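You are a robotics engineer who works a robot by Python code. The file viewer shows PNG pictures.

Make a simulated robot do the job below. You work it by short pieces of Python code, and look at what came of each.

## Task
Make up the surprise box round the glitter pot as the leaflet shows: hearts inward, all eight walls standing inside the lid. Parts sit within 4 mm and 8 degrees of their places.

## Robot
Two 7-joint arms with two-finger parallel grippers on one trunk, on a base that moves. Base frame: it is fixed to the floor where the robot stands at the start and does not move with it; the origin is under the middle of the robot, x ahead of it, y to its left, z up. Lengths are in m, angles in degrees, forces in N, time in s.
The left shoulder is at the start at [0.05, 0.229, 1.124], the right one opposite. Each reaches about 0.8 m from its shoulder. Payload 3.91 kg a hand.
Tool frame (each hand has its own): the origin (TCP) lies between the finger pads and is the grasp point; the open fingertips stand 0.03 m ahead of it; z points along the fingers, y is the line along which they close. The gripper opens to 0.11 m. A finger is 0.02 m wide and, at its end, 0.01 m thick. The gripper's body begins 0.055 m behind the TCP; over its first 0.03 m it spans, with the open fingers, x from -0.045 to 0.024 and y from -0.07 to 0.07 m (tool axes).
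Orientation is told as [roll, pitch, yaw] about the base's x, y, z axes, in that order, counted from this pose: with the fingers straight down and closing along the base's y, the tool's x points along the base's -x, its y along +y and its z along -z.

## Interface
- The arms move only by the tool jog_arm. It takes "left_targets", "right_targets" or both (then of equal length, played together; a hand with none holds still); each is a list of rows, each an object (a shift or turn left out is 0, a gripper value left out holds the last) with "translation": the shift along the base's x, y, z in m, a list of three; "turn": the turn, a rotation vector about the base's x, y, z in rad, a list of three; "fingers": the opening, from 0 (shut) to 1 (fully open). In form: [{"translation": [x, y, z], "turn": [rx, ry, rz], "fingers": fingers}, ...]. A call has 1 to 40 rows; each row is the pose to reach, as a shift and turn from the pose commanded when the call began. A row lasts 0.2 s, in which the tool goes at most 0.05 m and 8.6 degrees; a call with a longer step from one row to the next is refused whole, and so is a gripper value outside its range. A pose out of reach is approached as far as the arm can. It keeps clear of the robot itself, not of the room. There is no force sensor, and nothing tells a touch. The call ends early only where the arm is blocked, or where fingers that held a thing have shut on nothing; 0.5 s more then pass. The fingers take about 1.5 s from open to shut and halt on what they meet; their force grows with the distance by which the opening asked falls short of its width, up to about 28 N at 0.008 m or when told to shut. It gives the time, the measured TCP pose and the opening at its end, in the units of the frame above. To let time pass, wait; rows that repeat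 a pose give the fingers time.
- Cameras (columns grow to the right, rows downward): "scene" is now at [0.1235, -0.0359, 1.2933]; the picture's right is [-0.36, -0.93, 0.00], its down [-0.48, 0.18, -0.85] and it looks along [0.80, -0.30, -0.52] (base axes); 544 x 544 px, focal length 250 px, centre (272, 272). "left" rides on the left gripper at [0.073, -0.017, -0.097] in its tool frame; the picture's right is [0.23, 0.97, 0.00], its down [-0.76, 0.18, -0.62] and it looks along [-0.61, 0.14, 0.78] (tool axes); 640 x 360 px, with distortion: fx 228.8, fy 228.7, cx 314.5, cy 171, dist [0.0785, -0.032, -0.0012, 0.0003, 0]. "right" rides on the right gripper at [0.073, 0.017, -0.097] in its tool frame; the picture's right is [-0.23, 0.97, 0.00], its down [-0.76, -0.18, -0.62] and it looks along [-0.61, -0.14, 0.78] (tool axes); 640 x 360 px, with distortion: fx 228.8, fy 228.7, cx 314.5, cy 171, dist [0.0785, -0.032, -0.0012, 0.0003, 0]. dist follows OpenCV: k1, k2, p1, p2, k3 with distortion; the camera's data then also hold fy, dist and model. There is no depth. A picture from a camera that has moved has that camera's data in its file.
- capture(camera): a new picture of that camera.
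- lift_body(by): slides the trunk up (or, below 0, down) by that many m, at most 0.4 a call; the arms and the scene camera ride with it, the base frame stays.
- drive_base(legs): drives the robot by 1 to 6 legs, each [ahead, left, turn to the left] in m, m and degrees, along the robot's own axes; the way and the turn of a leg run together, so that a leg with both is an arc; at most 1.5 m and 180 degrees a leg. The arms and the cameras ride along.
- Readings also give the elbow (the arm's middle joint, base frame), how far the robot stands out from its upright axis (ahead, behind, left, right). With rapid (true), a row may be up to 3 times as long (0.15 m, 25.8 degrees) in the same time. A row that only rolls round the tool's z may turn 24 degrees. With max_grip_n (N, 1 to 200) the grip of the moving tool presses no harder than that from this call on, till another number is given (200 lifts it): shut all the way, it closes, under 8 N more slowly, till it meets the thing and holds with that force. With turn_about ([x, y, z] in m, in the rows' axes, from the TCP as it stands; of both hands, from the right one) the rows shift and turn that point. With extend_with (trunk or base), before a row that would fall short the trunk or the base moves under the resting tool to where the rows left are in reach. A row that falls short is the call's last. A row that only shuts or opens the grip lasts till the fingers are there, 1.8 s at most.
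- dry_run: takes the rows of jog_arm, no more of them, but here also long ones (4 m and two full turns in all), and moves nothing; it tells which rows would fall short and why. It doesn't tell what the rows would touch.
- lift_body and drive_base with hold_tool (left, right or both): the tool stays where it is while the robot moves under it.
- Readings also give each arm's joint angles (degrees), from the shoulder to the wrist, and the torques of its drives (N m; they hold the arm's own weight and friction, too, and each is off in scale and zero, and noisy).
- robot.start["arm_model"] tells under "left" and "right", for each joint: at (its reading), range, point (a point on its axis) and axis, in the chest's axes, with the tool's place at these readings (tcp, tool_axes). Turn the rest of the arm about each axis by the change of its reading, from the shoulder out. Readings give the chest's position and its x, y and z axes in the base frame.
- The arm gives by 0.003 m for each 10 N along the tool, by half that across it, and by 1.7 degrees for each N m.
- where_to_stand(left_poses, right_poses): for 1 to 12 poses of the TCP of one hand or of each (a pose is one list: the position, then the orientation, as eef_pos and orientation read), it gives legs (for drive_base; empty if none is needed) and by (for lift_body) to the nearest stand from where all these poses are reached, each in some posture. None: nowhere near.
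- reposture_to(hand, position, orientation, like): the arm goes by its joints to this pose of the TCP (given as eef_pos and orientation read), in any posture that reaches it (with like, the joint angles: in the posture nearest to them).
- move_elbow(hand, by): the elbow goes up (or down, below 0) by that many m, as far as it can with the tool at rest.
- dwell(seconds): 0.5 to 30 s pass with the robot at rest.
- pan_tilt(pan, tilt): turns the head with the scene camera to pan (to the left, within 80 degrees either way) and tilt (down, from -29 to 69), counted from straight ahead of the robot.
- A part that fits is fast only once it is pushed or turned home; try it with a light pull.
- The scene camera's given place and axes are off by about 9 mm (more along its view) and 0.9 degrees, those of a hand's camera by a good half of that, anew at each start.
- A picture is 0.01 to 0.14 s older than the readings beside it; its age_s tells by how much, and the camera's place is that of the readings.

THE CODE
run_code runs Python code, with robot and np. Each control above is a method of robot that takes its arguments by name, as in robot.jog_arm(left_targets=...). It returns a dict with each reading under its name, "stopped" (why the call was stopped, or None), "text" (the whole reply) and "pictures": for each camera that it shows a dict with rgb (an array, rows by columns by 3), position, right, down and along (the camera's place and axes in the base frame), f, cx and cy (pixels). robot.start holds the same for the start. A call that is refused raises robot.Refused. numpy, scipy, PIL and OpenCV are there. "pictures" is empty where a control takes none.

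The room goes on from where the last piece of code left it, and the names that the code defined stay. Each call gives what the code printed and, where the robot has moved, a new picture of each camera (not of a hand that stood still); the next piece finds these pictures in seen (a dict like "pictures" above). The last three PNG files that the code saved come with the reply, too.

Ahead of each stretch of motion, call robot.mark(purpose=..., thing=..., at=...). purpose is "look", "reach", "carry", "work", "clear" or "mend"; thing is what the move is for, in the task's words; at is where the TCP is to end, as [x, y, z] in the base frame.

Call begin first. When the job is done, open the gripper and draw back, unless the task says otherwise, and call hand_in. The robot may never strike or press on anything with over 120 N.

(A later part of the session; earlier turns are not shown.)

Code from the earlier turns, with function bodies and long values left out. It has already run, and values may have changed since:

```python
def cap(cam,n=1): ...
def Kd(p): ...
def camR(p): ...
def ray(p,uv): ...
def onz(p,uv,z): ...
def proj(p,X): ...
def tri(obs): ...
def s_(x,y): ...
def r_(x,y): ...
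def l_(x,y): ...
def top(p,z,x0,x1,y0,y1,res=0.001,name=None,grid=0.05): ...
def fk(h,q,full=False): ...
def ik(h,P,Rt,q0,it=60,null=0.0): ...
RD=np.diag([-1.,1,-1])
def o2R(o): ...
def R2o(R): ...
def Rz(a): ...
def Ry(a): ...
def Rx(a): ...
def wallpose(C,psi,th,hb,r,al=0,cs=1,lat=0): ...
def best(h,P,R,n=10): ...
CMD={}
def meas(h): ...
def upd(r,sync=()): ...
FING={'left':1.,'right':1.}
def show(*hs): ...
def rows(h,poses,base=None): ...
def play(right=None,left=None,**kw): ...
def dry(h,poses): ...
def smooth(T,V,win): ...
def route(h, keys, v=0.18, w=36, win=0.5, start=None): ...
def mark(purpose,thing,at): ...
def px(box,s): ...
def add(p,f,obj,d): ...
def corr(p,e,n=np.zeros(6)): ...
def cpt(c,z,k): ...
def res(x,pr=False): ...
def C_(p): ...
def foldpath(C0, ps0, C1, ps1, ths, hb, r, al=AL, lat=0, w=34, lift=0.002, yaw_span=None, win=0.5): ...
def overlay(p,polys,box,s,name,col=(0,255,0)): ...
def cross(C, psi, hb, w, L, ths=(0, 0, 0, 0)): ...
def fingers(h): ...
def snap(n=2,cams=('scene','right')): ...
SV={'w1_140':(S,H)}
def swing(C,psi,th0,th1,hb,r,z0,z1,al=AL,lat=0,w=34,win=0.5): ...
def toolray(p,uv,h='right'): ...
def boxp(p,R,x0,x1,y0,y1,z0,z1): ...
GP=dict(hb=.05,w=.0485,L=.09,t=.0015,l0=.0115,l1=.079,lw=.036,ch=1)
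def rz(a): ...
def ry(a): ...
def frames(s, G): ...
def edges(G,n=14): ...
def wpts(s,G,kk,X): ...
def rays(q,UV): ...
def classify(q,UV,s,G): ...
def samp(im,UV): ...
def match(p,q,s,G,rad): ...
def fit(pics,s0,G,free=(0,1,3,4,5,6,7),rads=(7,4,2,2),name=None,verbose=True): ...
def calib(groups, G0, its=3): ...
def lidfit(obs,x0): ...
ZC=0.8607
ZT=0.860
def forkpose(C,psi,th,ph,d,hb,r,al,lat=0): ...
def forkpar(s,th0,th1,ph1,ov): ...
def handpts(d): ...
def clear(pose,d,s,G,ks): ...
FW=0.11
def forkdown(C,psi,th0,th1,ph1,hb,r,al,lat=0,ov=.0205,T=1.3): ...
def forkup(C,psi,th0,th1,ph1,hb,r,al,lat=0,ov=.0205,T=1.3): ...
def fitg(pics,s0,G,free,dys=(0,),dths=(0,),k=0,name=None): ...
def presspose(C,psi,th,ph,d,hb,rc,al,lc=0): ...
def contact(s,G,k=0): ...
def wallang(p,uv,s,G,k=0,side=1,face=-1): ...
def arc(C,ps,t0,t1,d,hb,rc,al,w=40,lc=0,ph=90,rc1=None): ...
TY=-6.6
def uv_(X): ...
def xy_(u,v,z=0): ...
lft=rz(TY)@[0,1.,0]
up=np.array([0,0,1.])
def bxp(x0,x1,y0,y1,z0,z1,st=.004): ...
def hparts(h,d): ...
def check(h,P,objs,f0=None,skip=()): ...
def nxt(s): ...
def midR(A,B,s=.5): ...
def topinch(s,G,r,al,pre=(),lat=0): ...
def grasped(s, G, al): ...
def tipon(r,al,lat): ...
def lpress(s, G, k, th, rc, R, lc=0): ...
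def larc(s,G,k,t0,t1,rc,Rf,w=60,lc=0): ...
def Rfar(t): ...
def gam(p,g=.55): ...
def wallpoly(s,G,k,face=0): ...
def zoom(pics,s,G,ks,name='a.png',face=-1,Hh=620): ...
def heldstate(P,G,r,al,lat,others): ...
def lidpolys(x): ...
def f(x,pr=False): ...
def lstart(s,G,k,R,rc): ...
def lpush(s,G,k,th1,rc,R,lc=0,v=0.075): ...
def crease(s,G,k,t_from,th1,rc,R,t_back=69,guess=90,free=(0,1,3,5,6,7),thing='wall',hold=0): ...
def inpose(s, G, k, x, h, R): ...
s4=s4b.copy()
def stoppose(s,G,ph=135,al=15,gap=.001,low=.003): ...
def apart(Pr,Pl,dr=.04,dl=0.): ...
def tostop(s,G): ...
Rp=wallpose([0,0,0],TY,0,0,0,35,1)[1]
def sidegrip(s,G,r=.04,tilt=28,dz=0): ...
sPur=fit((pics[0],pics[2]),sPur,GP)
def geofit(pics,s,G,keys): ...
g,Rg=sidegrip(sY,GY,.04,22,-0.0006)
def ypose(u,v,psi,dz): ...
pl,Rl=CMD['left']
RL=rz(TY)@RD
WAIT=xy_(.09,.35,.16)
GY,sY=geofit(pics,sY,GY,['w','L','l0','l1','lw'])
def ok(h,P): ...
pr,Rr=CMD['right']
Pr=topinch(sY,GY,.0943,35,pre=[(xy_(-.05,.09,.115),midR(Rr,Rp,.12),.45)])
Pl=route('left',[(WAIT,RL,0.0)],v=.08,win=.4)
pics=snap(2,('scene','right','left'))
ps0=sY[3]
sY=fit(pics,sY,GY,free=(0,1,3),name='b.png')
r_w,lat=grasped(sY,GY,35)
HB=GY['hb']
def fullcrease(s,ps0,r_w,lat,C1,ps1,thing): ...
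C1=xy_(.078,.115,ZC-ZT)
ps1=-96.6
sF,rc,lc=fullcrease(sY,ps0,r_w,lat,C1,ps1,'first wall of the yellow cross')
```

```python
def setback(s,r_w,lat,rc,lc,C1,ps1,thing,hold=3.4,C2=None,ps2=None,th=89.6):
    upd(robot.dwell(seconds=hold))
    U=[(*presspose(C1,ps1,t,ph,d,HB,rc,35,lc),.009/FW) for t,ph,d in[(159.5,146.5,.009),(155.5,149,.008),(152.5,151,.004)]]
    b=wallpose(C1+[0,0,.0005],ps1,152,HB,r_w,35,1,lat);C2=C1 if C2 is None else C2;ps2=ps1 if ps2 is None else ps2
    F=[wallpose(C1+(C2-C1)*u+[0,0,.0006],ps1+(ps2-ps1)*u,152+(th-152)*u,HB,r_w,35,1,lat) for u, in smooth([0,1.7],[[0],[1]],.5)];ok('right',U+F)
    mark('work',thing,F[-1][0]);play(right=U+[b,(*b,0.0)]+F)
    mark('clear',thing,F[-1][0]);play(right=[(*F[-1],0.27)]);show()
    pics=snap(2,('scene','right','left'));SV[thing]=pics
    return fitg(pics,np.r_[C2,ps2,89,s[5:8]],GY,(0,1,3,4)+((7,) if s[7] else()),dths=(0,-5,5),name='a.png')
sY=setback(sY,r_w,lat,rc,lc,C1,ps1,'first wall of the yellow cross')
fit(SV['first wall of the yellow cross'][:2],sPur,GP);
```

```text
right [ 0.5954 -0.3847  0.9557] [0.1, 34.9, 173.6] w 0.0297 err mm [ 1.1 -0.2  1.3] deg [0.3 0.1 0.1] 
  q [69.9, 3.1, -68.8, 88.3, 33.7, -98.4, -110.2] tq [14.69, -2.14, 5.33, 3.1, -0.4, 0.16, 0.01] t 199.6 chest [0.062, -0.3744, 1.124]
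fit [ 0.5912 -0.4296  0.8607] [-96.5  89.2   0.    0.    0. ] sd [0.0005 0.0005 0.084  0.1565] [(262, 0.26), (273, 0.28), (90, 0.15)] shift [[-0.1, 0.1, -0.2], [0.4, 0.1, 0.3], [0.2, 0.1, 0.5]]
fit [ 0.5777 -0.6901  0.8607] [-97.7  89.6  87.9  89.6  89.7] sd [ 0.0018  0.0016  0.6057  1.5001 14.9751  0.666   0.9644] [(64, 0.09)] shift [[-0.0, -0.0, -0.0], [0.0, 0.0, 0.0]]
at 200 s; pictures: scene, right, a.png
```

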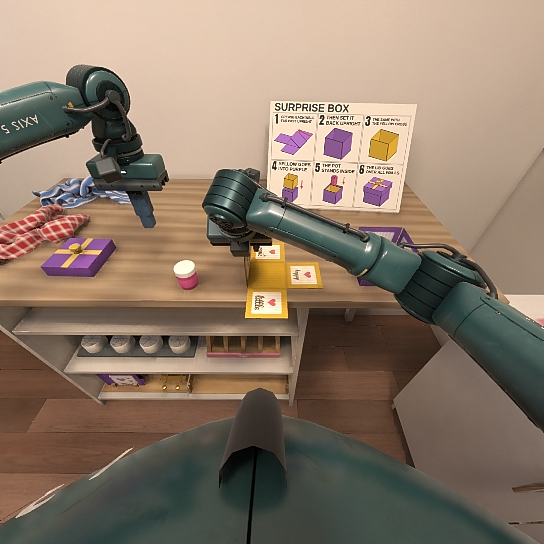

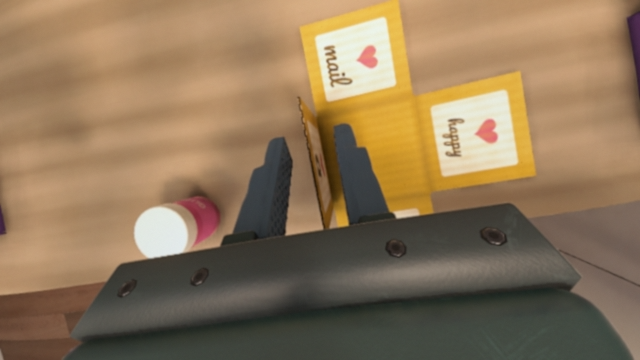

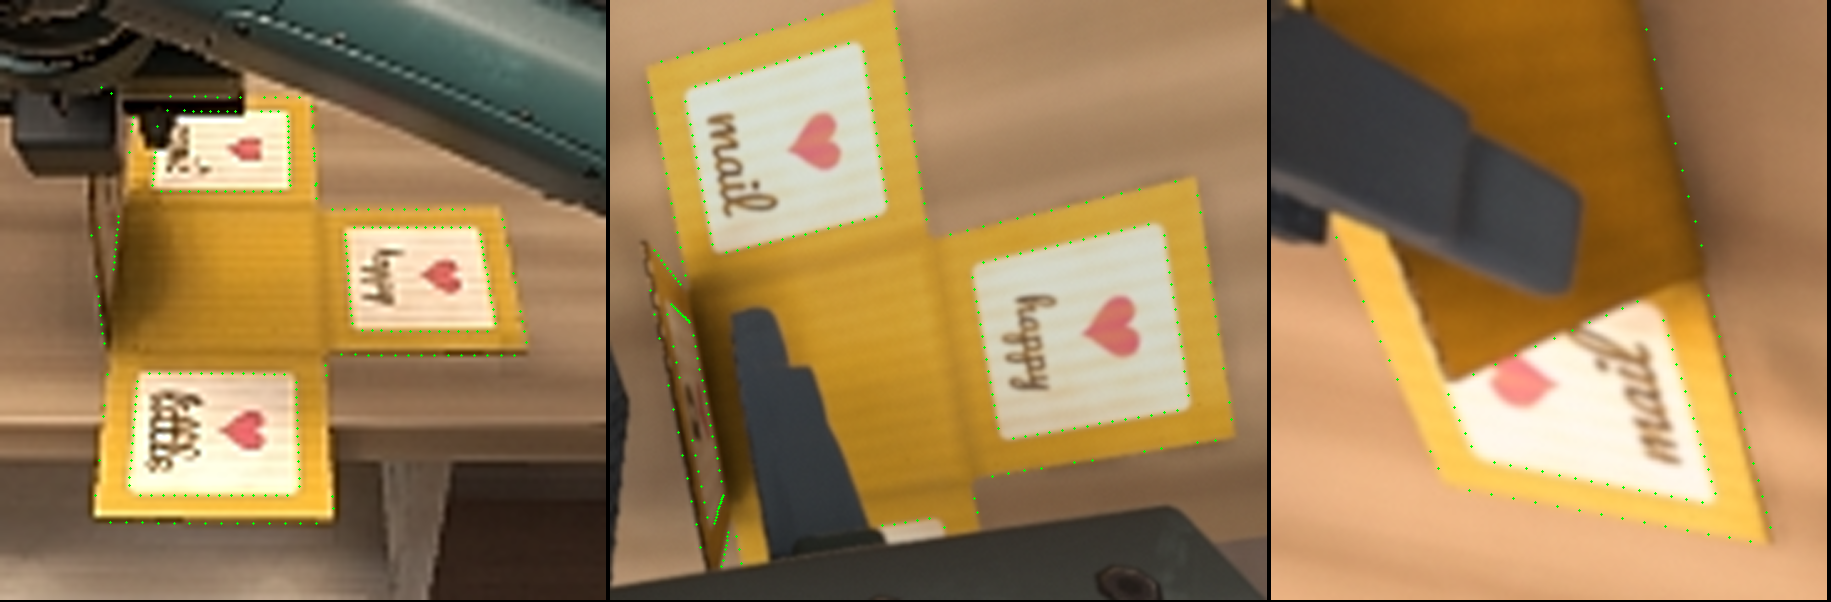

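```python
Gt,_=geofit(SV['first wall of the yellow cross'],sY,GY,['hb','w','L','l0','l1','lw'])
CMD['right']=(CMD['right'][0]+[.0005,-.0003,.0007],CMD['right'][1])
s2=nxt(sY);p0,R=CMD['right']
Pr=topinch(s2,GY,.0943,35,pre=[(p0-0.022*R[:,2]+0.022*up,R,0.3)]);check('right',Pr,[(s2,GY),(sPur,GP)]);ok('right',Pr)
mark('reach','second wall of the yellow cross',Pr[-1][0]);play(right=Pr);show()
pics=snap(2,('scene','right','left'));ps0=s2[3];s2=fit(pics,s2,GY,free=(0,1,3,7));r_w,lat=grasped(s2,GY,35);assert 86<s2[7]<90.3 and abs(r_w-.0943)<.003
C1=xy_(.078,.118,ZC-ZT);ps1=-96.6
sF,rc,lc=fullcrease(s2,ps0,r_w,lat,C1,ps1,'second wall of the yellow cross')
```

```text
{'hb': 0.04402, 'w': 0.04238, 'L': 0.08031, 'l0': 0.01085, 'l1': 0.06947, 'lw': 0.03119} [  0.5915  -0.4294   0.8607 -96.5917  89.1561   0.       0.       0.    ]
22 rows {'f+:o0w0': (10.2, 21), 'f+:o0w3': (14.9, 0), 'f-:o0w0': (10.2, 21), 'f-:o0w3': (13.6, 4)}
right [ 0.4538 -0.4145  0.8605] [89.9, 0.3, -61.4] w 0.0222 err mm [ 0.3 -0.6 -0.2] deg [0.2 0.2 0.1] 
  q [73.1, 23.8, -132.3, 118.5, -48.7, -80.0, -148.2] tq [11.4, -0.67, 4.35, 3.47, -0.57, -0.55, 0.09] t 204.3 chest [0.0618, -0.3764, 1.1249]
fit [ 0.5913 -0.43    0.8607] [-6.6  0.   0.   0.  89. ] sd [0.0006 0.0005 0.1174 0.2867] [(254, 0.13), (100, 0.29), (94, 0.21)] shift [[0.1, 0.0, 0.0], [-0.6, 0.3, -0.3], [0.1, 0.3, 0.3]]
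TCP on wall [-0.0942  0.     -0.0001]
26 rows {'f+:o0w3': (18.5, 25), 'f-:o0w3': (18.7, 25), 'body:tab': (11.6, 25), 'body:o0w2': (11.4, 25), 'cam:o1w0': (14.3, 25)}
4 rows {'f+:tab': (5.0, 3), 'body:tab': (8.6, 3), 'cam:o0w0': (13.9, 0)}
hands apart 0.098 12
right [ 0.5853 -0.4712  0.8936] [-59.8, 19.4, 143.9] w 0.0092 err mm [-0.1 -1.4 -0.8] deg [ 0.1 -0.   0.2] 
  q [39.1, 33.3, -50.4, 105.2, 47.9, -42.3, -108.3] tq [12.38, 1.4, 5.21, 4.84, 0.15, 0.75, 0.02] t 212.4 chest [0.0618, -0.3763, 1.1249]
fit [ 0.5907 -0.4279  0.8607] [-96.9 162.6   0.    0.   89. ] sd [0.0006 0.0005 0.1071 0.3328 0.1736] [(213, 0.19), (143, 0.21)] shift [[-0.2, -0.1, 0.0], [-0.2, 0.1, -0.3]]
contact in wall frame [-0.0634  0.0086 -0.0001] rim in tool [-0.008   0.0007  0.0118] 0.0046
at 212 s; pictures: scene, right, a.png
```

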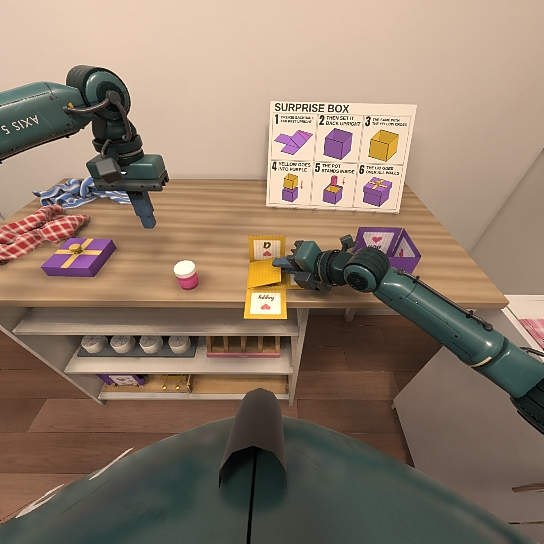

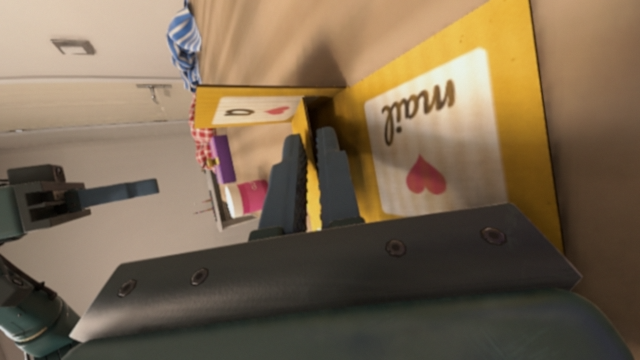

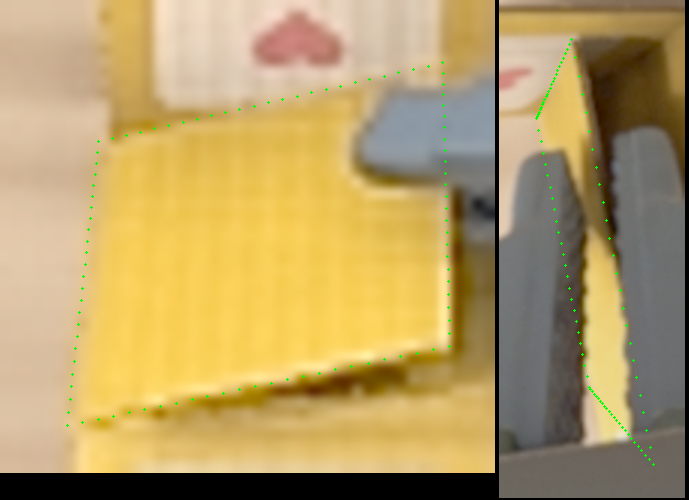

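```python
sY=setback(s2,r_w,lat,rc,lc,C1,ps1,'second wall of the yellow cross',hold=3.8,C2=xy_(.078,.108,ZC-ZT),ps2=-88)
GY.update(hb=.0441,w=.0427,L=.0803,l0=.0108,l1=.0694,lw=.0312);HB=GY['hb'];assert 87.5<sY[4]<90.3
s3=nxt(sY);p0,R=CMD['right']
Pr=topinch(s3,GY,.090,25,pre=[(p0-0.022*R[:,2]+0.022*up,R,0.3)]);check('right',Pr,[(s3,GY),(sPur,GP)]);ok('right',Pr)
mark('reach','third wall of the yellow cross',Pr[-1][0]);play(right=Pr);show()
pics=snap(2,('scene','right','left'));ps0=s3[3];s3=fit(pics,s3,GY,free=(0,1,3,6,7));r_w,lat=grasped(s3,GY,25)
```

```text
right [ 0.5872 -0.3928  0.9552] [0.3, 34.9, -177.8] w 0.0295 err mm [-0.5 -1.5 -0.3] deg [0.2 0.1 0. ] 
  q [73.2, 8.9, -72.9, 93.7, 40.7, -92.3, -113.5] tq [14.81, -1.49, 5.94, 2.46, -0.42, 0.14, 0.04] t 221.2 chest [0.0618, -0.3763, 1.1249]
fit [ 0.5911 -0.4378  0.8607] [-88.1  88.6   0.    0.   88.9] sd [0.0005 0.0005 0.0901 0.136  0.1378] [(219, 0.16), (270, 0.24), (51, 0.16)] shift [[0.0, -0.1, 0.3], [0.4, 1.0, 0.3], [0.1, 0.8, 0.3]]
21 rows {'f+:o0w0': (10.2, 20), 'f+:o0w3': (13.8, 0), 'f-:o0w0': (10.2, 20), 'f-:o0w3': (13.8, 3)}
right [ 0.4581 -0.443   0.8612] [89.9, 0.3, -63.3] w 0.0231 err mm [ 1.  -0.7  0.5] deg [ 0.2  0.2 -0.2] 
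  q [70.7, 30.5, -129.6, 119.9, -52.0, -76.8, -149.5] tq [11.27, -0.29, 4.4, 3.74, -0.65, -0.47, 0.05] t 225.8 chest [0.0618, -0.3763, 1.1254]
fit [ 0.5908 -0.4379  0.8607] [ 1.8  0.   0.  89.1 88.3] sd [0.0006 0.0005 0.1093 0.2582 0.2087] [(269, 0.17), (128, 0.12), (59, 0.17)] shift [[0.0, -0.0, 0.2], [0.2, -0.1, -0.7], [-0.1, 0.4, 0.1]]
TCP on wall [-0.0892 -0.0006  0.0002]
at 226 s; pictures: scene, right
```

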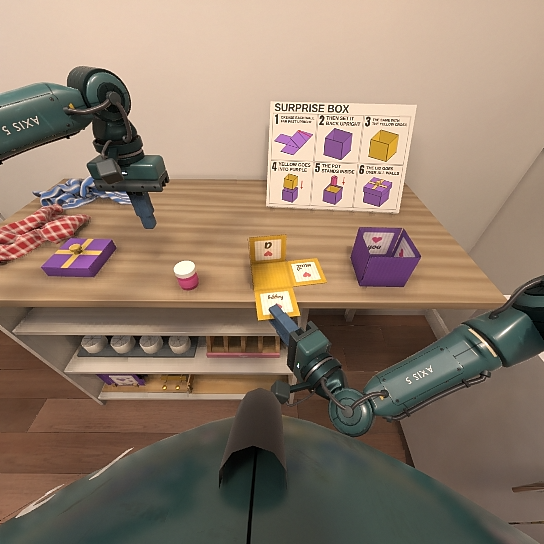

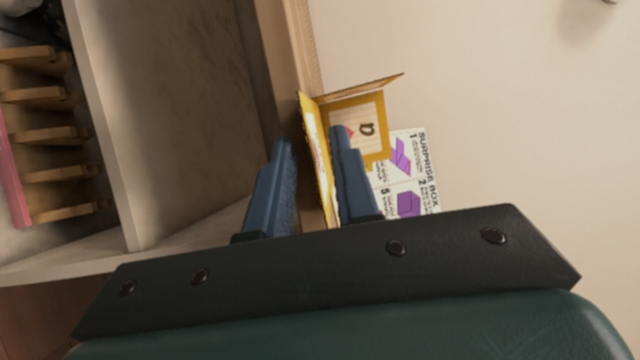

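```python
def raisewall(s,ps0,r_w,lat,C1,ps1,thing,th=123):
    C0=CMD['right'][0]-(wallpose([0,0,0],ps0,0,HB,r_w,25,1,lat)[0])
    F=foldpath(C0,ps0,C1,ps1,[0,th],HB,r_w,25,lat,w=39,lift=.0007,yaw_span=(8,th-3),win=.4)
    F=F+[F[-1]]*2+swing(C1,ps1,th,68,HB,r_w,.0007,0,al=25,lat=lat,w=39,win=.4)
    hs=heldstate(F,GY,r_w,25,lat,s[5:8]);check('right',F,[(hs,GY),(sPur,GP)],0,skip=[(0,0)]);ok('right',F);assert apart(F,[CMD['left']],.05,0)>.02
    mark('work',thing,F[-1][0]);play(right=[(*CMD['right'],0.0)]*(FING['right']>0)+F)
    mark('clear',thing,F[-1][0]);play(right=[(*F[-1],.45)]);show()
    pics=snap(2,('scene','right','left'));return fitg(pics,np.r_[C1,ps1,60,s[5:8]],GY,(0,1,3,4,6,7)+((5,) if s[5] else()),dths=(0,-5,5))
CMD['right']=(CMD['right'][0]+[.0002,-.0008,0],CMD['right'][1])
C1=xy_(.078,.085,ZC-ZT);ps1=-88
sY=raisewall(s3,ps0,r_w,lat,C1,ps1,'third wall of the yellow cross');assert 48<sY[4]<72
s4=nxt(sY);p0,R=CMD['right']
Pr=topinch(s4,GY,.091,25,pre=[(p0-0.022*R[:,2]+0.03*up,R,0.45)],lat=.014);check('right',Pr,[(s4,GY),(sPur,GP)]);ok('right',Pr)
RL=rz(s4[3])@RD;RC=.055
g=lstart(s4,GY,3,RL,RC)-0.008*up;print(uv_(g))
Pl=[CMD['left']]*12+route('left',[(g+0.02*lft+0.05*up,RL),(g,RL,None,0.1)],v=0.16);check('left',Pl,[(s4,GY)]);assert apart(Pr,Pl)>.02
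mark('reach','fourth wall of the yellow cross',Pr[-1][0])
play(right=Pr,left=Pl);play(right=[(*CMD['right'],0.0)]);show('right','left')
ps0=s4[3];pics=snap(2,('scene','right','left'));s4=fit(pics,s4,GY,free=(0,1,3,5,6,7))
```

```text
34 rows {'f+:o0w2': (15.7, 23), 'body:o0w2': (12.8, 23)}
hands apart 0.041 33
Traceback (most recent call last):
  File "code71", line 11, in <module>
    sY=raisewall(s3,ps0,r_w,lat,C1,ps1,'third wall of the yellow cross');assert 48<sY[4]<72
  File "code71", line 6, in raisewall
    mark('work',thing,F[-1][0]);play(right=[(*CMD['right'],0.0)]*(FING['right']>0)+F)
                                           ~~~~~~~~~~~~~~~~~~~~~^^~~~~~~~~~~~~~~~~
TypeError: can't multiply sequence by non-int of type 'numpy.bool'
at 226 s; pictures: scene
```

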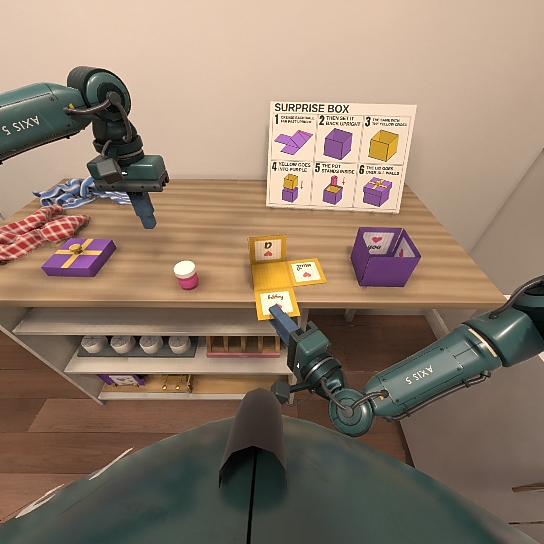

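```python
def raisewall(s,ps0,r_w,lat,C1,ps1,thing,th=123):
    C0=CMD['right'][0]-(wallpose([0,0,0],ps0,0,HB,r_w,25,1,lat)[0])
    F=foldpath(C0,ps0,C1,ps1,[0,th],HB,r_w,25,lat,w=39,lift=.0007,yaw_span=(8,th-3),win=.4)
    F=F+[F[-1]]*2+swing(C1,ps1,th,68,HB,r_w,.0007,0,al=25,lat=lat,w=39,win=.4)
    hs=heldstate(F,GY,r_w,25,lat,s[5:8]);check('right',F,[(hs,GY),(sPur,GP)],0,skip=[(0,0)]);ok('right',F);assert apart(F,[CMD['left']],.05,0)>.02
    mark('work',thing,F[-1][0]);play(right=[(*CMD['right'],0.0)]*int(FING['right']>0)+F)
    mark('clear',thing,F[-1][0]);play(right=[(*F[-1],.45)]);show()
    pics=snap(2,('scene','right','left'));return fitg(pics,np.r_[C1,ps1,60,s[5:8]],GY,(0,1,3,4,6,7)+((5,) if s[5] else()),dths=(0,-5,5))
sY=raisewall(s3,ps0,r_w,lat,C1,ps1,'third wall of the yellow cross');assert 48<sY[4]<72
s4=nxt(sY);p0,R=CMD['right']
Pr=topinch(s4,GY,.091,25,pre=[(p0-0.022*R[:,2]+0.03*up,R,0.45)],lat=.014);check('right',Pr,[(s4,GY),(sPur,GP)]);ok('right',Pr)
RL=rz(s4[3])@RD;RC=.055
g=lstart(s4,GY,3,RL,RC)-0.008*up;print(uv_(g))
Pl=[CMD['left']]*12+route('left',[(g+0.02*lft+0.05*up,RL),(g,RL,None,0.1)],v=0.16);check('left',Pl,[(s4,GY)]);assert apart(Pr,Pl)>.02
mark('reach','fourth wall of the yellow cross',Pr[-1][0])
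play(right=Pr,left=Pl);play(right=[(*CMD['right'],0.0)]);show('right','left')
ps0=s4[3];pics=snap(2,('scene','right','left'));s4=fit(pics,s4,GY,free=(0,1,3,5,6,7))
```

```text
34 rows {'f+:o0w2': (15.7, 23), 'body:o0w2': (12.8, 23)}
hands apart 0.041 33
right [ 0.5801 -0.3812  0.9447] [24.0, 23.0, -168.1] w 0.0498 err mm [-3.2  0.4  1.3] deg [0.  0.1 0. ] 
  q [80.8, -4.2, -82.6, 76.4, 47.3, -105.3, -119.8] tq [15.24, -0.77, 5.67, 1.91, -0.34, -0.1, 0.05] t 235.0 chest [0.0613, -0.3748, 1.126]
fit [ 0.5839 -0.4615  0.8607] [-88.   61.4   0.   88.9  88.5] sd [0.0005 0.0005 0.0958 0.1555 0.1979 0.1079] [(265, 0.2), (260, 0.13), (54, 0.09)] shift [[-0.0, -0.0, -0.1], [0.1, 0.3, 0.1], [0.0, 0.3, 0.1]]
21 rows {'f+:o0w0': (10.2, 20), 'f-:o0w0': (10.2, 20), 'f-:o0w3': (10.2, 4)}
Traceback (most recent call last):
  File "code72", line 11, in <module>
    Pr=topinch(s4,GY,.091,25,pre=[(p0-0.022*R[:,2]+0.03*up,R,0.45)],lat=.014);check('right',Pr,[(s4,GY),(sPur,GP)]);ok('right',Pr)
                                                                                                                    ~~^^^^^^^^^^^^
  File "code66", line 4, in ok
    if 'every' not in txt: raise RuntimeError(txt)
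                           ^^^^^^^^^^^^^^^^^^^^^^^
RuntimeError: right hand would fall short: row 13 (row 13: joint 3, 6 at its end (1 is at the shoulder); short by 0.004 m and 2.0 degrees; another posture of the arm reaches the last pose; with extend_with the robot looks for a place from which the rows are in reach)
at 235 s; pictures: scene, right
```

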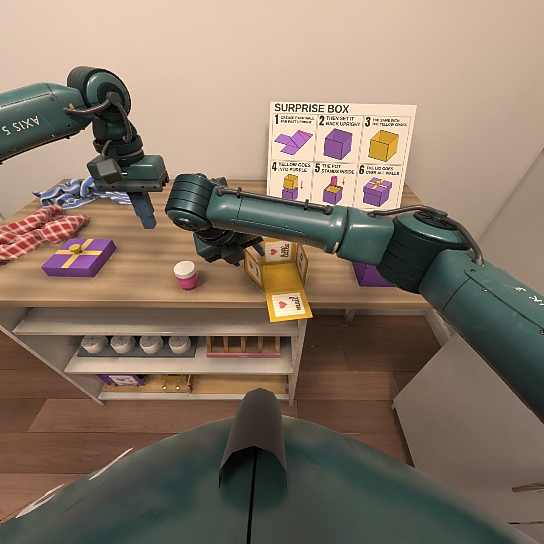

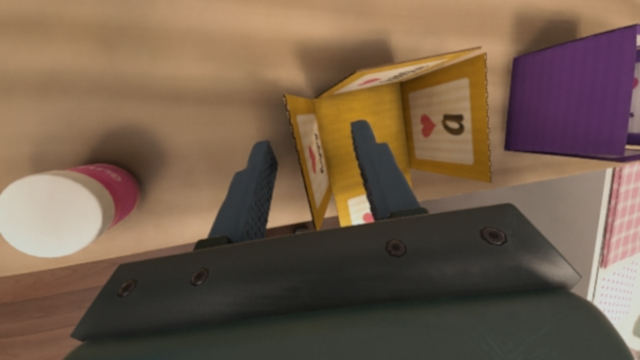

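```python
CMD['right']=(CMD['right'][0]+[-.0018,.0002,.0005],CMD['right'][1]);p0,R=CMD['right']
def topinch2(s,G,r,al,pre,lat,zz):
    g,R=wallpose(s[:3],s[3],0,G['hb'],r,al,1,lat);R0_=pre[-1][1]
    return route('right',list(pre)+[(g-0.02*R[:,2]+0.09*up,rz(zz)@midR(R0_,R,.45),0.45),(g-0.058*R[:,2]+0.004*up,rz(zz*.5)@midR(R0_,R,.93),0.45),(g-0.028*R[:,2],R,0.36,0.1),(g,R,0.2,0.09)],w=39)
for zz in(8,14,20):
    Pr=topinch2(s4,GY,.091,25,[(p0-0.022*R[:,2]+0.03*up,R,0.45)],.014,zz);txt=dry('right',Pr);print(zz,txt)
    if 'every' in txt:break
ok('right',Pr);check('right',Pr,[(s4,GY),(sPur,GP)])
RL=rz(s4[3])@RD;RC=.055
g=lstart(s4,GY,3,RL,RC)-0.008*up;print(uv_(g))
Pl=[CMD['left']]*12+route('left',[(g+0.02*lft+0.05*up,RL),(g,RL,None,0.1)],v=0.16);check('left',Pl,[(s4,GY)]);apart(Pr,Pl)
```

```text
8 every row is in reach
21 rows {'f+:o0w0': (10.2, 20), 'f-:o0w0': (10.2, 20), 'f-:o0w3': (7.1, 4)}
[0.0599 0.1864 0.0777]
22 rows {'f-:o0w3': (7.1, 21)}
hands apart 0.04 0
at 235 s; pictures: scene
```

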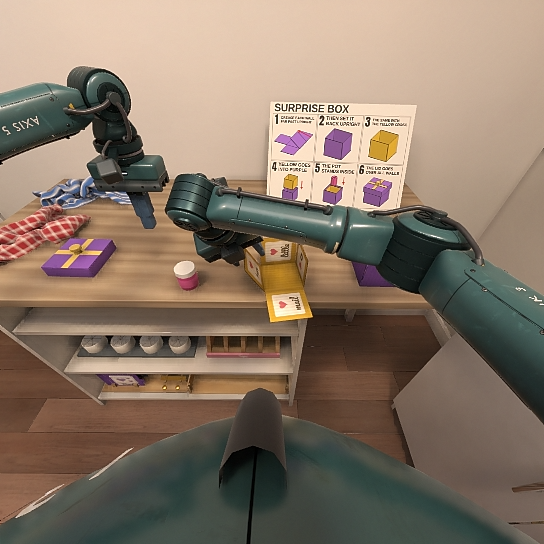

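```python
Pr=topinch2(s4,GY,.091,25,[(p0-0.022*R[:,2]+0.037*up,R,0.4)],.014,9);check('right',Pr,[(s4,GY),(sPur,GP)]);ok('right',Pr)
mark('reach','fourth wall of the yellow cross',Pr[-1][0])
play(right=Pr,left=Pl);play(right=[(*CMD['right'],0.0)]);show('right','left')
ps0=s4[3];pics=snap(2,('scene','right','left'));s4=fit(pics,s4,GY,free=(0,1,3,5,6,7))
```

```text
21 rows {'f+:o0w0': (10.2, 20), 'f-:o0w0': (10.2, 20), 'f-:o0w3': (10.1, 1)}
right [ 0.4494 -0.453   0.8606] [90.2, 0.1, -63.3] w 0.0006 err mm [ 1.  -0.8 -0.1] deg [ 0.2 -0.1 -0.3] 
  q [74.1, 29.3, -135.2, 120.9, -52.2, -80.7, -146.4] tq [10.24, -0.03, 3.4, 3.33, -0.4, -0.34, 0.11] t 241.2 chest [0.062, -0.375, 1.1256]
left [ 0.5804 -0.3546  0.9388] [0.2, 0.3, 2.1] w 0.0 err mm [0.1 1.7 1.1] deg [0.2 0.3 0.1] 
  q [93.7, 21.6, -94.9, 81.5, -85.9, 87.2, -112.1] tq [13.37, -0.78, 5.27, -1.42, 0.17, 0.15, 0.11] t 241.2 chest [0.062, -0.375, 1.1256]
fit [ 0.5848 -0.4619  0.8607] [ 2.   0.  88.9 88.4 61.3] sd [0.0005 0.0005 0.0991 0.1325 0.1491 0.1434] [(289, 0.14), (149, 0.11), (246, 0.16)] shift [[0.1, -0.2, 0.1], [0.6, 0.7, -0.2], [0.9, 0.3, 0.2]]
at 241 s; pictures: scene, right, left
```

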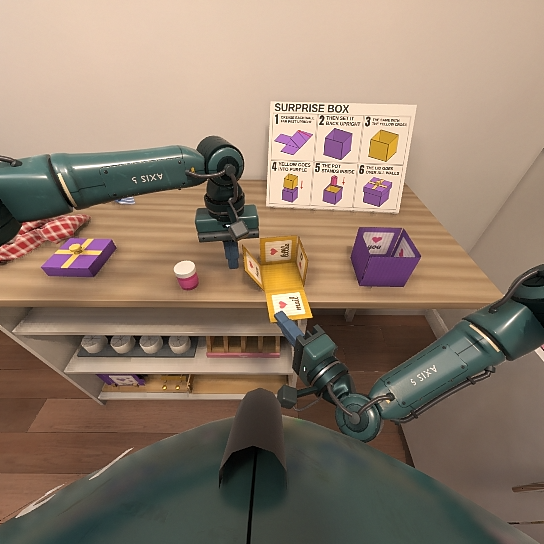

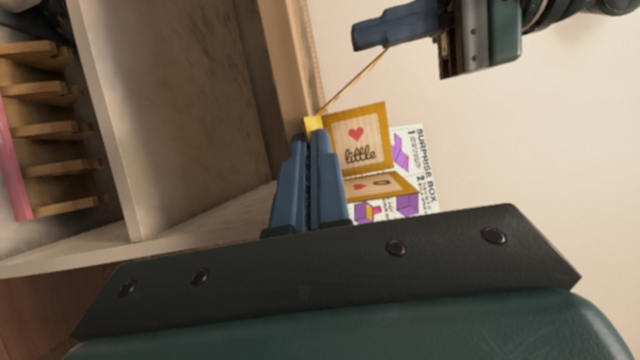

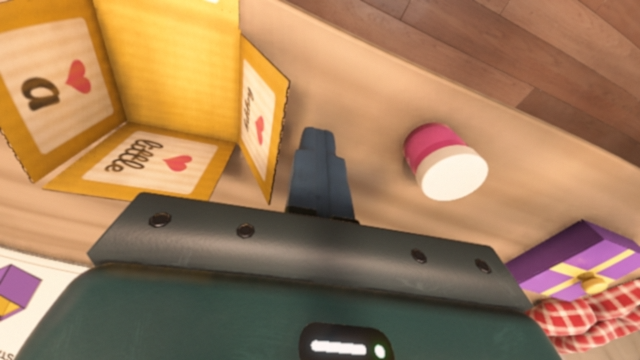

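```python
RC=.05;CMD['left']=(CMD['left'][0]+[0,.0008,.0003],CMD['left'][1])
A=lpush(s4,GY,3,164.3,RC,RL);check('left',A,[(s4,GY)],skip=[(0,3)]);ok('left',A)
mark('work','third wall of the yellow cross',A[-1][0]);play(left=A);show('left')
pics=snap(2,('scene','right','left'));sF=fitg(pics,np.r_[s4[:7],163],GY,(0,1,3,7),dths=(0,-3),k=3)
upd(robot.dwell(seconds=4.2))
Bk=larc(s4,GY,3,164.3,72,RC,RL,w=70);mark('work','third wall of the yellow cross',Bk[-1][0]);play(left=Bk)
pics=snap(2,('scene','right','left'));s4=fitg(pics,np.r_[s4[:7],92],GY,(0,1,3,5,6,7),dths=(0,-4,4),k=3)
```

```text
10 rows {'f+:tab': (15.0, 9), 'f-:tab': (15.0, 9), 'body:o0w2': (19.0, 9), 'body:o0w1': (19.0, 9)}
left [ 0.5859 -0.4539  0.9036] [0.3, 0.3, 2.1] w 0.0 err mm [ 1.3  1.9 -1.4] deg [0.3 0.3 0.1] 
  q [89.6, 3.0, -95.7, 62.5, -87.5, 85.0, -112.3] tq [14.68, -0.83, 4.41, -1.14, 0.24, -0.07, 0.15] t 243.4 chest [0.0619, -0.375, 1.1256]
fit [ 0.5842 -0.4617  0.8607] [  1.8   0.   88.9  88.4 160.3] sd [0.0005 0.0004 0.1085 0.6263] [(151, 0.17), (128, 0.16), (104, 0.19)] shift [[-0.1, -0.0, 0.0], [0.3, 0.4, 0.0], [0.3, -0.1, 0.2]]
fit [ 0.5848 -0.4617  0.8607] [ 2.   0.  88.9 88.3 94.6] sd [0.0005 0.0004 0.1082 0.1198 0.1733 0.3343] [(221, 0.15), (125, 0.15), (183, 0.13)] shift [[-0.1, -0.2, -0.1], [-0.0, 0.2, -0.0], [0.1, -0.2, 0.2]]
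at 250 s; pictures: scene, left
```

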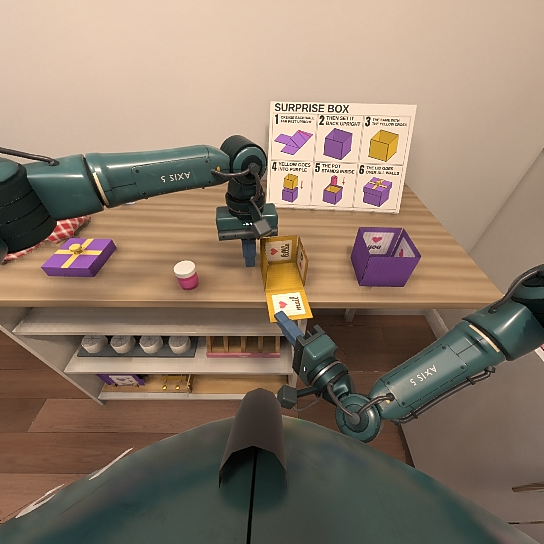

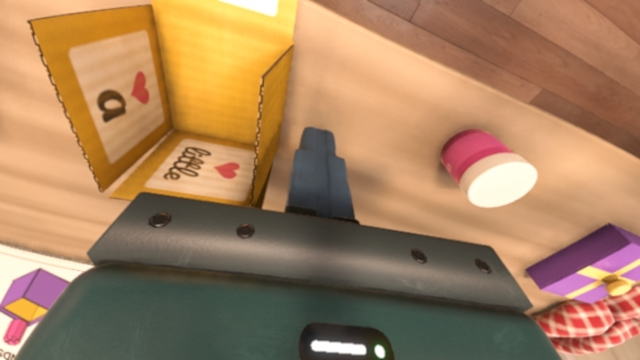

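```python
show('left');CMD['left']=(CMD['left'][0]+[.0005,.0012,0],CMD['left'][1])
P=route('left',[inpose(s4,GY,3,-.016,.094,RL),inpose(s4,GY,3,.028,.094,RL),inpose(s4,GY,3,.030,.068,RL),(*inpose(s4,GY,3,.009,.068,RL),None,.04)],v=.12,win=.3);check('left',P[:-3],[(s4,GY)])
mark('work','third wall of the yellow cross',P[-1][0]);play(left=P);show('left')
pics=snap(2,('scene','right','left'));s4=fitg(pics,np.r_[s4[:7],89],GY,(0,1,3,5,6,7),dths=(0,3),k=3)
```

```text
left [ 0.5834 -0.3916  0.937 ] [0.2, 0.2, 2.1] w 0.0 err mm [ 1.1  0.1 -1. ] deg [0.2 0.2 0.1] 
  q [93.0, 15.3, -94.2, 75.5, -86.2, 87.6, -111.6] tq [14.38, -1.34, 5.41, -2.25, 0.3, 0.27, 0.18] t 249.7 chest [0.062, -0.375, 1.1256]
7 rows {'f+:o0w3': (7.7, 6), 'f-:o0w3': (13.0, 2)}
left [ 0.5827 -0.4288  0.9585] [0.2, 0.3, 2.1] w 0.0 err mm [-0.9 -2.2 -0.2] deg [0.2 0.3 0.1] 
  q [94.6, 8.6, -92.8, 69.0, -84.9, 89.8, -111.4] tq [14.43, -0.73, 4.72, -1.02, 0.22, 0.28, 0.19] t 252.1 chest [0.062, -0.375, 1.1256]
fit [ 0.5839 -0.4611  0.8607] [ 1.9  0.  88.9 88.4 90.4] sd [0.0005 0.0005 0.1093 0.1238 0.2251 0.2036] [(192, 0.16), (114, 0.16), (206, 0.11)] shift [[-0.2, -0.0, 0.0], [0.1, 0.2, 0.0], [0.1, 0.2, -0.2]]
at 252 s; pictures: scene, left
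```

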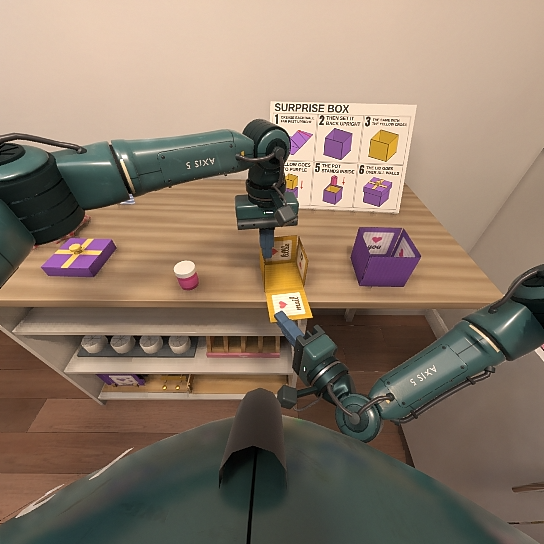

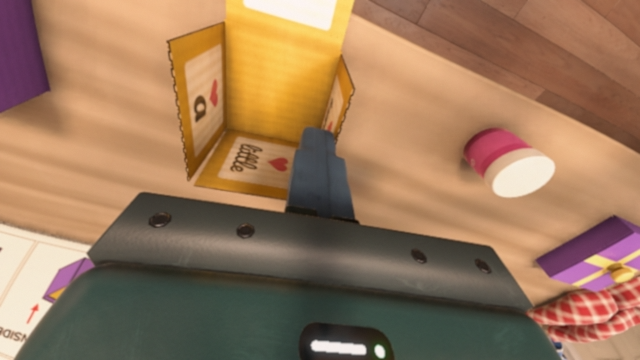

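```python
pl,Rl=CMD['left'];Bo=rz(s4[3]+270)@[-1.,0,0];WAIT=xy_(.10,.39,.16)
play(left=[(pl+0.002*Bo,Rl)]);CMD['left']=(CMD['left'][0]+[-.0003,-.001,0],Rl);pl=CMD['left'][0]
pics=snap(2,('scene','right','left'));s4=fit(pics,s4,GY,free=(0,1,3,5,6,7));assert s4[7]<89.9
mark('clear','third wall of the yellow cross',WAIT)
play(left=route('left',[(pl-0.008*Bo,Rl,None,.05),(pl-0.009*Bo+0.045*up,Rl),(WAIT,Rl)],v=0.2,win=.3))
pics=snap(2,('scene','right'));t=fit(pics,s4,GY,free=(0,1,3,5,6,7));assert t[7]<90.2
r_w,lat=grasped(s4,GY,25);C1=xy_(.09,.117,ZC-ZT);ps1=-96.6
C0=CMD['right'][0]-(wallpose([0,0,0],ps0,0,HB,r_w,25,1,lat)[0]);F=foldpath(C0,ps0,C1,ps1,[0,121],HB,r_w,25,lat,w=39,lift=.0007,yaw_span=(8,118),win=.4)
check('right',F,[(heldstate(F,GY,r_w,25,lat,s4[5:8]),GY),(sPur,GP)],0,skip=[(0,0)])
t=np.r_[C1,ps1,60,89,89,89];check('right',[stoppose(t,GY,132)],[(sPur,GP)],0)
```

```text
fit [ 0.5846 -0.4614  0.8607] [ 1.9  0.  88.9 88.3 88.8] sd [0.0005 0.0005 0.1164 0.1259 0.2191 0.2097] [(194, 0.14), (112, 0.14), (208, 0.12)] shift [[-0.1, -0.1, 0.0], [0.1, 0.3, 0.1], [0.3, -0.2, -0.0]]
fit [ 0.5845 -0.4618  0.8607] [ 1.8  0.  88.8 88.2 89.2] sd [0.0008 0.0006 0.1768 0.2485 0.6012 0.8698] [(221, 0.15), (118, 0.13)] shift [[-0.1, -0.2, -0.0], [0.2, 0.0, -0.1]]
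TCP on wall [-0.0912  0.0134 -0.    ]
23 rows {'f+:o0w3': (9.3, 22), 'f-:o0w3': (9.4, 22), 'body:o0w1': (13.7, 22), 'body:o0w2': (15.2, 22)}
contact height 0.016382612127177166
1 rows {'f+:tab': (3.7, 0), 'f-:tab': (10.4, 0)}
at 255 s; pictures: scene, left
```

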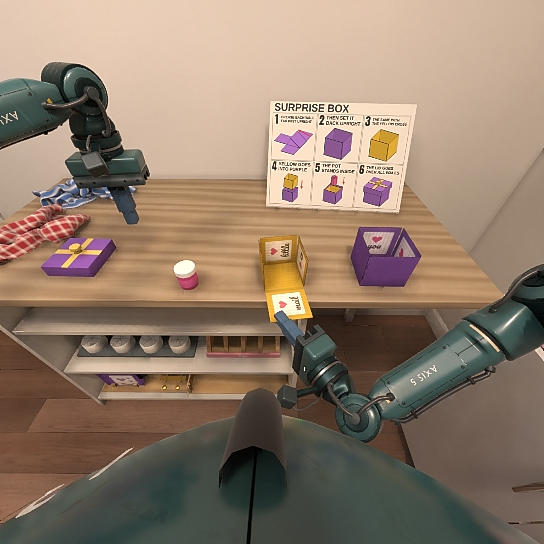

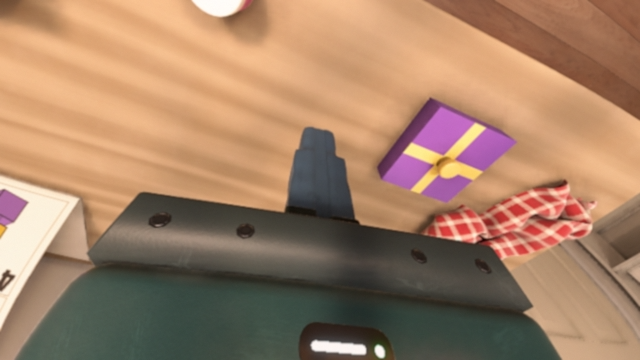

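```python
L6=snap(3,('left',))[0]
sY=raisewall(s4,ps0,r_w,lat,C1,ps1,'fourth wall of the yellow cross');assert 50<sY[4]<72
def tostop(s,G):
    g,Rs=stoppose(s,G,ph=132);p0,R=CMD['right'];B=rz(s[3]);L=G['L'];hb=G['hb']
    k1=p0-0.022*R[:,2]+0.033*up;k2=s[:3]+B@[hb+.035,0,L+.05];k3=g+B@[.018,0,.035]
    return route('right',[(k1,R,None),(k2,midR(R,Rs,.7),0.0),(k3,Rs,0.0),(g+B@[.006,0,.002],Rs,0.0,.08),(g,Rs,0.0,.03)],v=.16,w=39,win=.4)
Pr=tostop(sY,GY);check('right',Pr[:-4],[(sY,GY)]);check('right',Pr,[(sPur,GP)]);ok('right',Pr)
RL=rz(sY[3]+90)@RD;apart([Pr[-1]],larc(sY,GY,0,90,165,.047,RL),0,0)
g=lstart(sY,GY,0,RL,.047)-0.006*up
Pl=[CMD['left']]*7+route('left',[(g+0.02*lft+0.05*up,RL),(g,RL,None,0.1)],v=0.16);check('left',Pl,[(sY,GY)]);apart(Pr,Pl);print([uv_(a[0]).round(3) for a in Pl[-7:]])
```

```text
35 rows {'f+:o0w3': (9.3, 24), 'f-:o0w3': (9.4, 21), 'body:o0w1': (11.0, 24), 'f+:o0w2': (16.5, 22), 'body:o0w2': (12.9, 22)}
hands apart 0.027 34
right [ 0.6262 -0.3531  0.9455] [23.6, 22.8, -176.7] w 0.0498 err mm [ 1.7 -0.7  0.2] deg [0.4 0.3 0.2] 
  q [80.7, -18.0, -77.4, 48.9, 41.0, -102.1, -124.9] tq [15.85, -1.44, 3.92, 2.49, -0.37, -0.16, 0.03] t 264.9 chest [0.0636, -0.3741, 1.125]
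fit [ 0.6037 -0.4302  0.8607] [-96.8  60.6  88.8  88.4  88.3] sd [0.0006 0.0006 0.1117 0.17   0.2472 0.2285 0.2641] [(159, 0.14), (243, 0.13)] shift [[0.0, -0.1, 0.0], [0.0, 0.1, 0.0], [0.0, 0.0, 0.0]]
contact height 0.016382612127177166
12 rows {'f+:o0w2': (18.6, 6), 'f+:o0w3': (13.9, 0), 'f-:o0w0': (11.6, 1), 'f-:o0w2': (13.0, 9)}
16 rows {'f+:tab': (3.7, 15), 'f-:tab': (10.4, 15), 'body:o0w0': (15.7, 12)}
hands apart 0.023 8
17 rows {'f-:o0w0': (7.1, 16)}
hands apart 0.026 0
[array([0.095, 0.305, 0.138]), array([0.094, 0.275, 0.13 ]), array([0.093, 0.251, 0.119]), array([0.092, 0.235, 0.104]), array([0.092, 0.228, 0.087]), array([0.092, 0.224, 0.076]), array([0.092, 0.222, 0.072])]
at 265 s; pictures: scene, right
```

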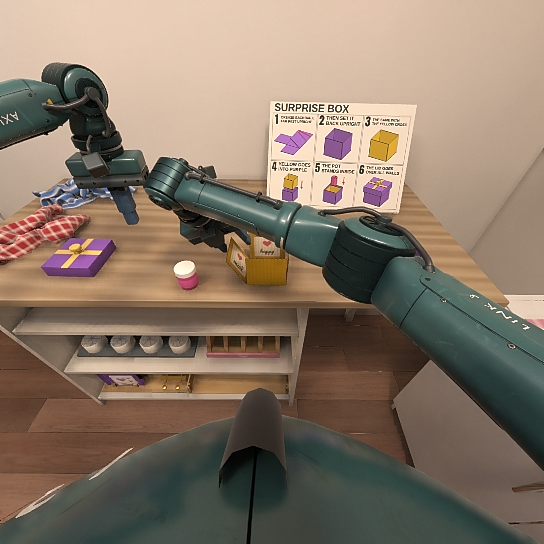

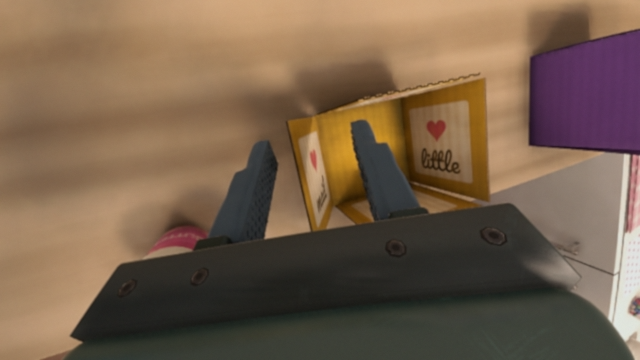

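```python
mark('reach','yellow box, as a stop behind the opposite wall',Pr[-1][0])
play(right=Pr,left=Pl);show('right','left')
pics=snap(2,('scene','right','left'));sY=fit(pics,sY,GY);assert max(sY[5],sY[7])<90.3
RC=.047;sS=sY.copy();sS[:3]+=rz(sY[3])@[.004,0,0]
A=lpush(sY,GY,0,135,RC,RL);ok('left',A+larc(sS,GY,0,133,164,RC,RL))
mark('work','fourth wall of the yellow cross',lpress(sS,GY,0,164,RC,RL)[0]);play(left=A)
pics=snap(2,('scene','right','left'));sF=fitg(pics,np.r_[sY[:4],132,sY[5],93,sY[7]],GY,(0,1,3,4,5,6,7),dys=(0,.003,.006),dths=(0,-4),name='a.png')
assert np.linalg.norm(sF[:2]-sY[:2])<.009 and abs(sF[3]-sY[3])<4
play(left=larc(sF,GY,0,133,164,RC,RL));show('left')
upd(robot.dwell(seconds=4.0))
pics=snap(2,('scene','right','left'));t=fitg(pics,np.r_[sF[:4],163,sF[5],96,sF[7]],GY,(0,1,3,4,5,6,7),dys=(0,.003))
Bk=larc(sF,GY,0,164,70,RC,RL,w=65);mark('work','fourth wall of the yellow cross',Bk[-1][0]);play(left=Bk)
pics=snap(2,('scene','right','left'));sY=fitg(pics,np.r_[sF[:4],93,sF[5:8]],GY,(0,1,3,4,5,6,7),dths=(0,-4,4),name='b.png')
```

```text
right [ 0.5988 -0.5032  0.8941] [-43.0, 11.0, 162.9] w 0.0 err mm [2.  1.1 0.3] deg [ 0.   0.1 -0.2] 
  q [48.6, 29.2, -45.2, 90.3, 73.0, -68.0, -133.9] tq [14.46, 0.77, 5.27, 4.57, 0.41, 0.49, 0.04] t 268.7 chest [0.0628, -0.3745, 1.123]
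left [ 0.6178 -0.3252  0.9311] [0.4, 0.3, -6.9] w 0.0 err mm [ 1.6 -0.6 -0.6] deg [ 0.4  0.3 -0.1] 
  q [91.4, 23.0, -92.8, 74.3, -88.1, 88.5, -129.2] tq [13.58, -0.7, 4.82, -0.72, 0.13, 0.07, 0.13] t 268.7 chest [0.0628, -0.3745, 1.123]
fit [ 0.6032 -0.4302  0.8607] [-96.8  60.7  89.1  88.4  88.7] sd [0.0005 0.0005 0.1064 0.1382 0.45   0.1692 0.151 ] [(196, 0.14), (62, 0.22), (225, 0.14)] shift [[0.1, 0.0, 0.0], [-1.2, 0.7, -0.8], [-0.1, 0.0, 0.1]]
fit [ 0.6033 -0.436   0.8607] [-97.5 129.8  88.6 102.8  88.4] sd [0.0005 0.0005 0.1517 0.25   0.1619 0.1612 0.281 ] [(76, 0.16), (29, 0.26), (106, 0.11)] shift [[-0.1, -0.0, 0.0], [-0.4, 0.2, -0.5], [0.0, 0.2, -0.5]]
left [ 0.6057 -0.4266  0.9036] [0.4, 0.3, -6.9] w 0.0 err mm [ 1.3  0.3 -0.8] deg [ 0.4  0.3 -0.1] 
  q [89.1, 6.2, -94.7, 61.7, -88.5, 85.8, -125.1] tq [14.43, -1.37, 4.28, -0.64, 0.2, 0.04, 0.24] t 271.8 chest [0.0621, -0.3744, 1.1251]
fit [ 0.603  -0.4401  0.8607] [-98.  162.7  88.6  96.5  87.9] sd [0.0005 0.0005 0.2001 0.8155 0.1482 0.6281 0.3026] [(53, 0.14), (26, 0.19), (68, 0.14)] shift [[0.0, 0.1, 0.0], [-0.0, 0.2, -0.3], [0.2, 0.2, 0.0]]
fit [ 0.6038 -0.4386  0.8607] [-98.3  79.6  88.2 111.5  88.9] sd [0.0005 0.0005 0.1659 1.5489 0.1784 0.1505 0.2207] [(139, 0.12), (17, 0.26), (139, 0.14)] shift [[-0.1, -0.0, -0.0], [-0.2, -0.2, -0.2], [-0.1, 0.3, -0.9]]
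at 278 s; pictures: scene, right, left, a.png, b.png
```

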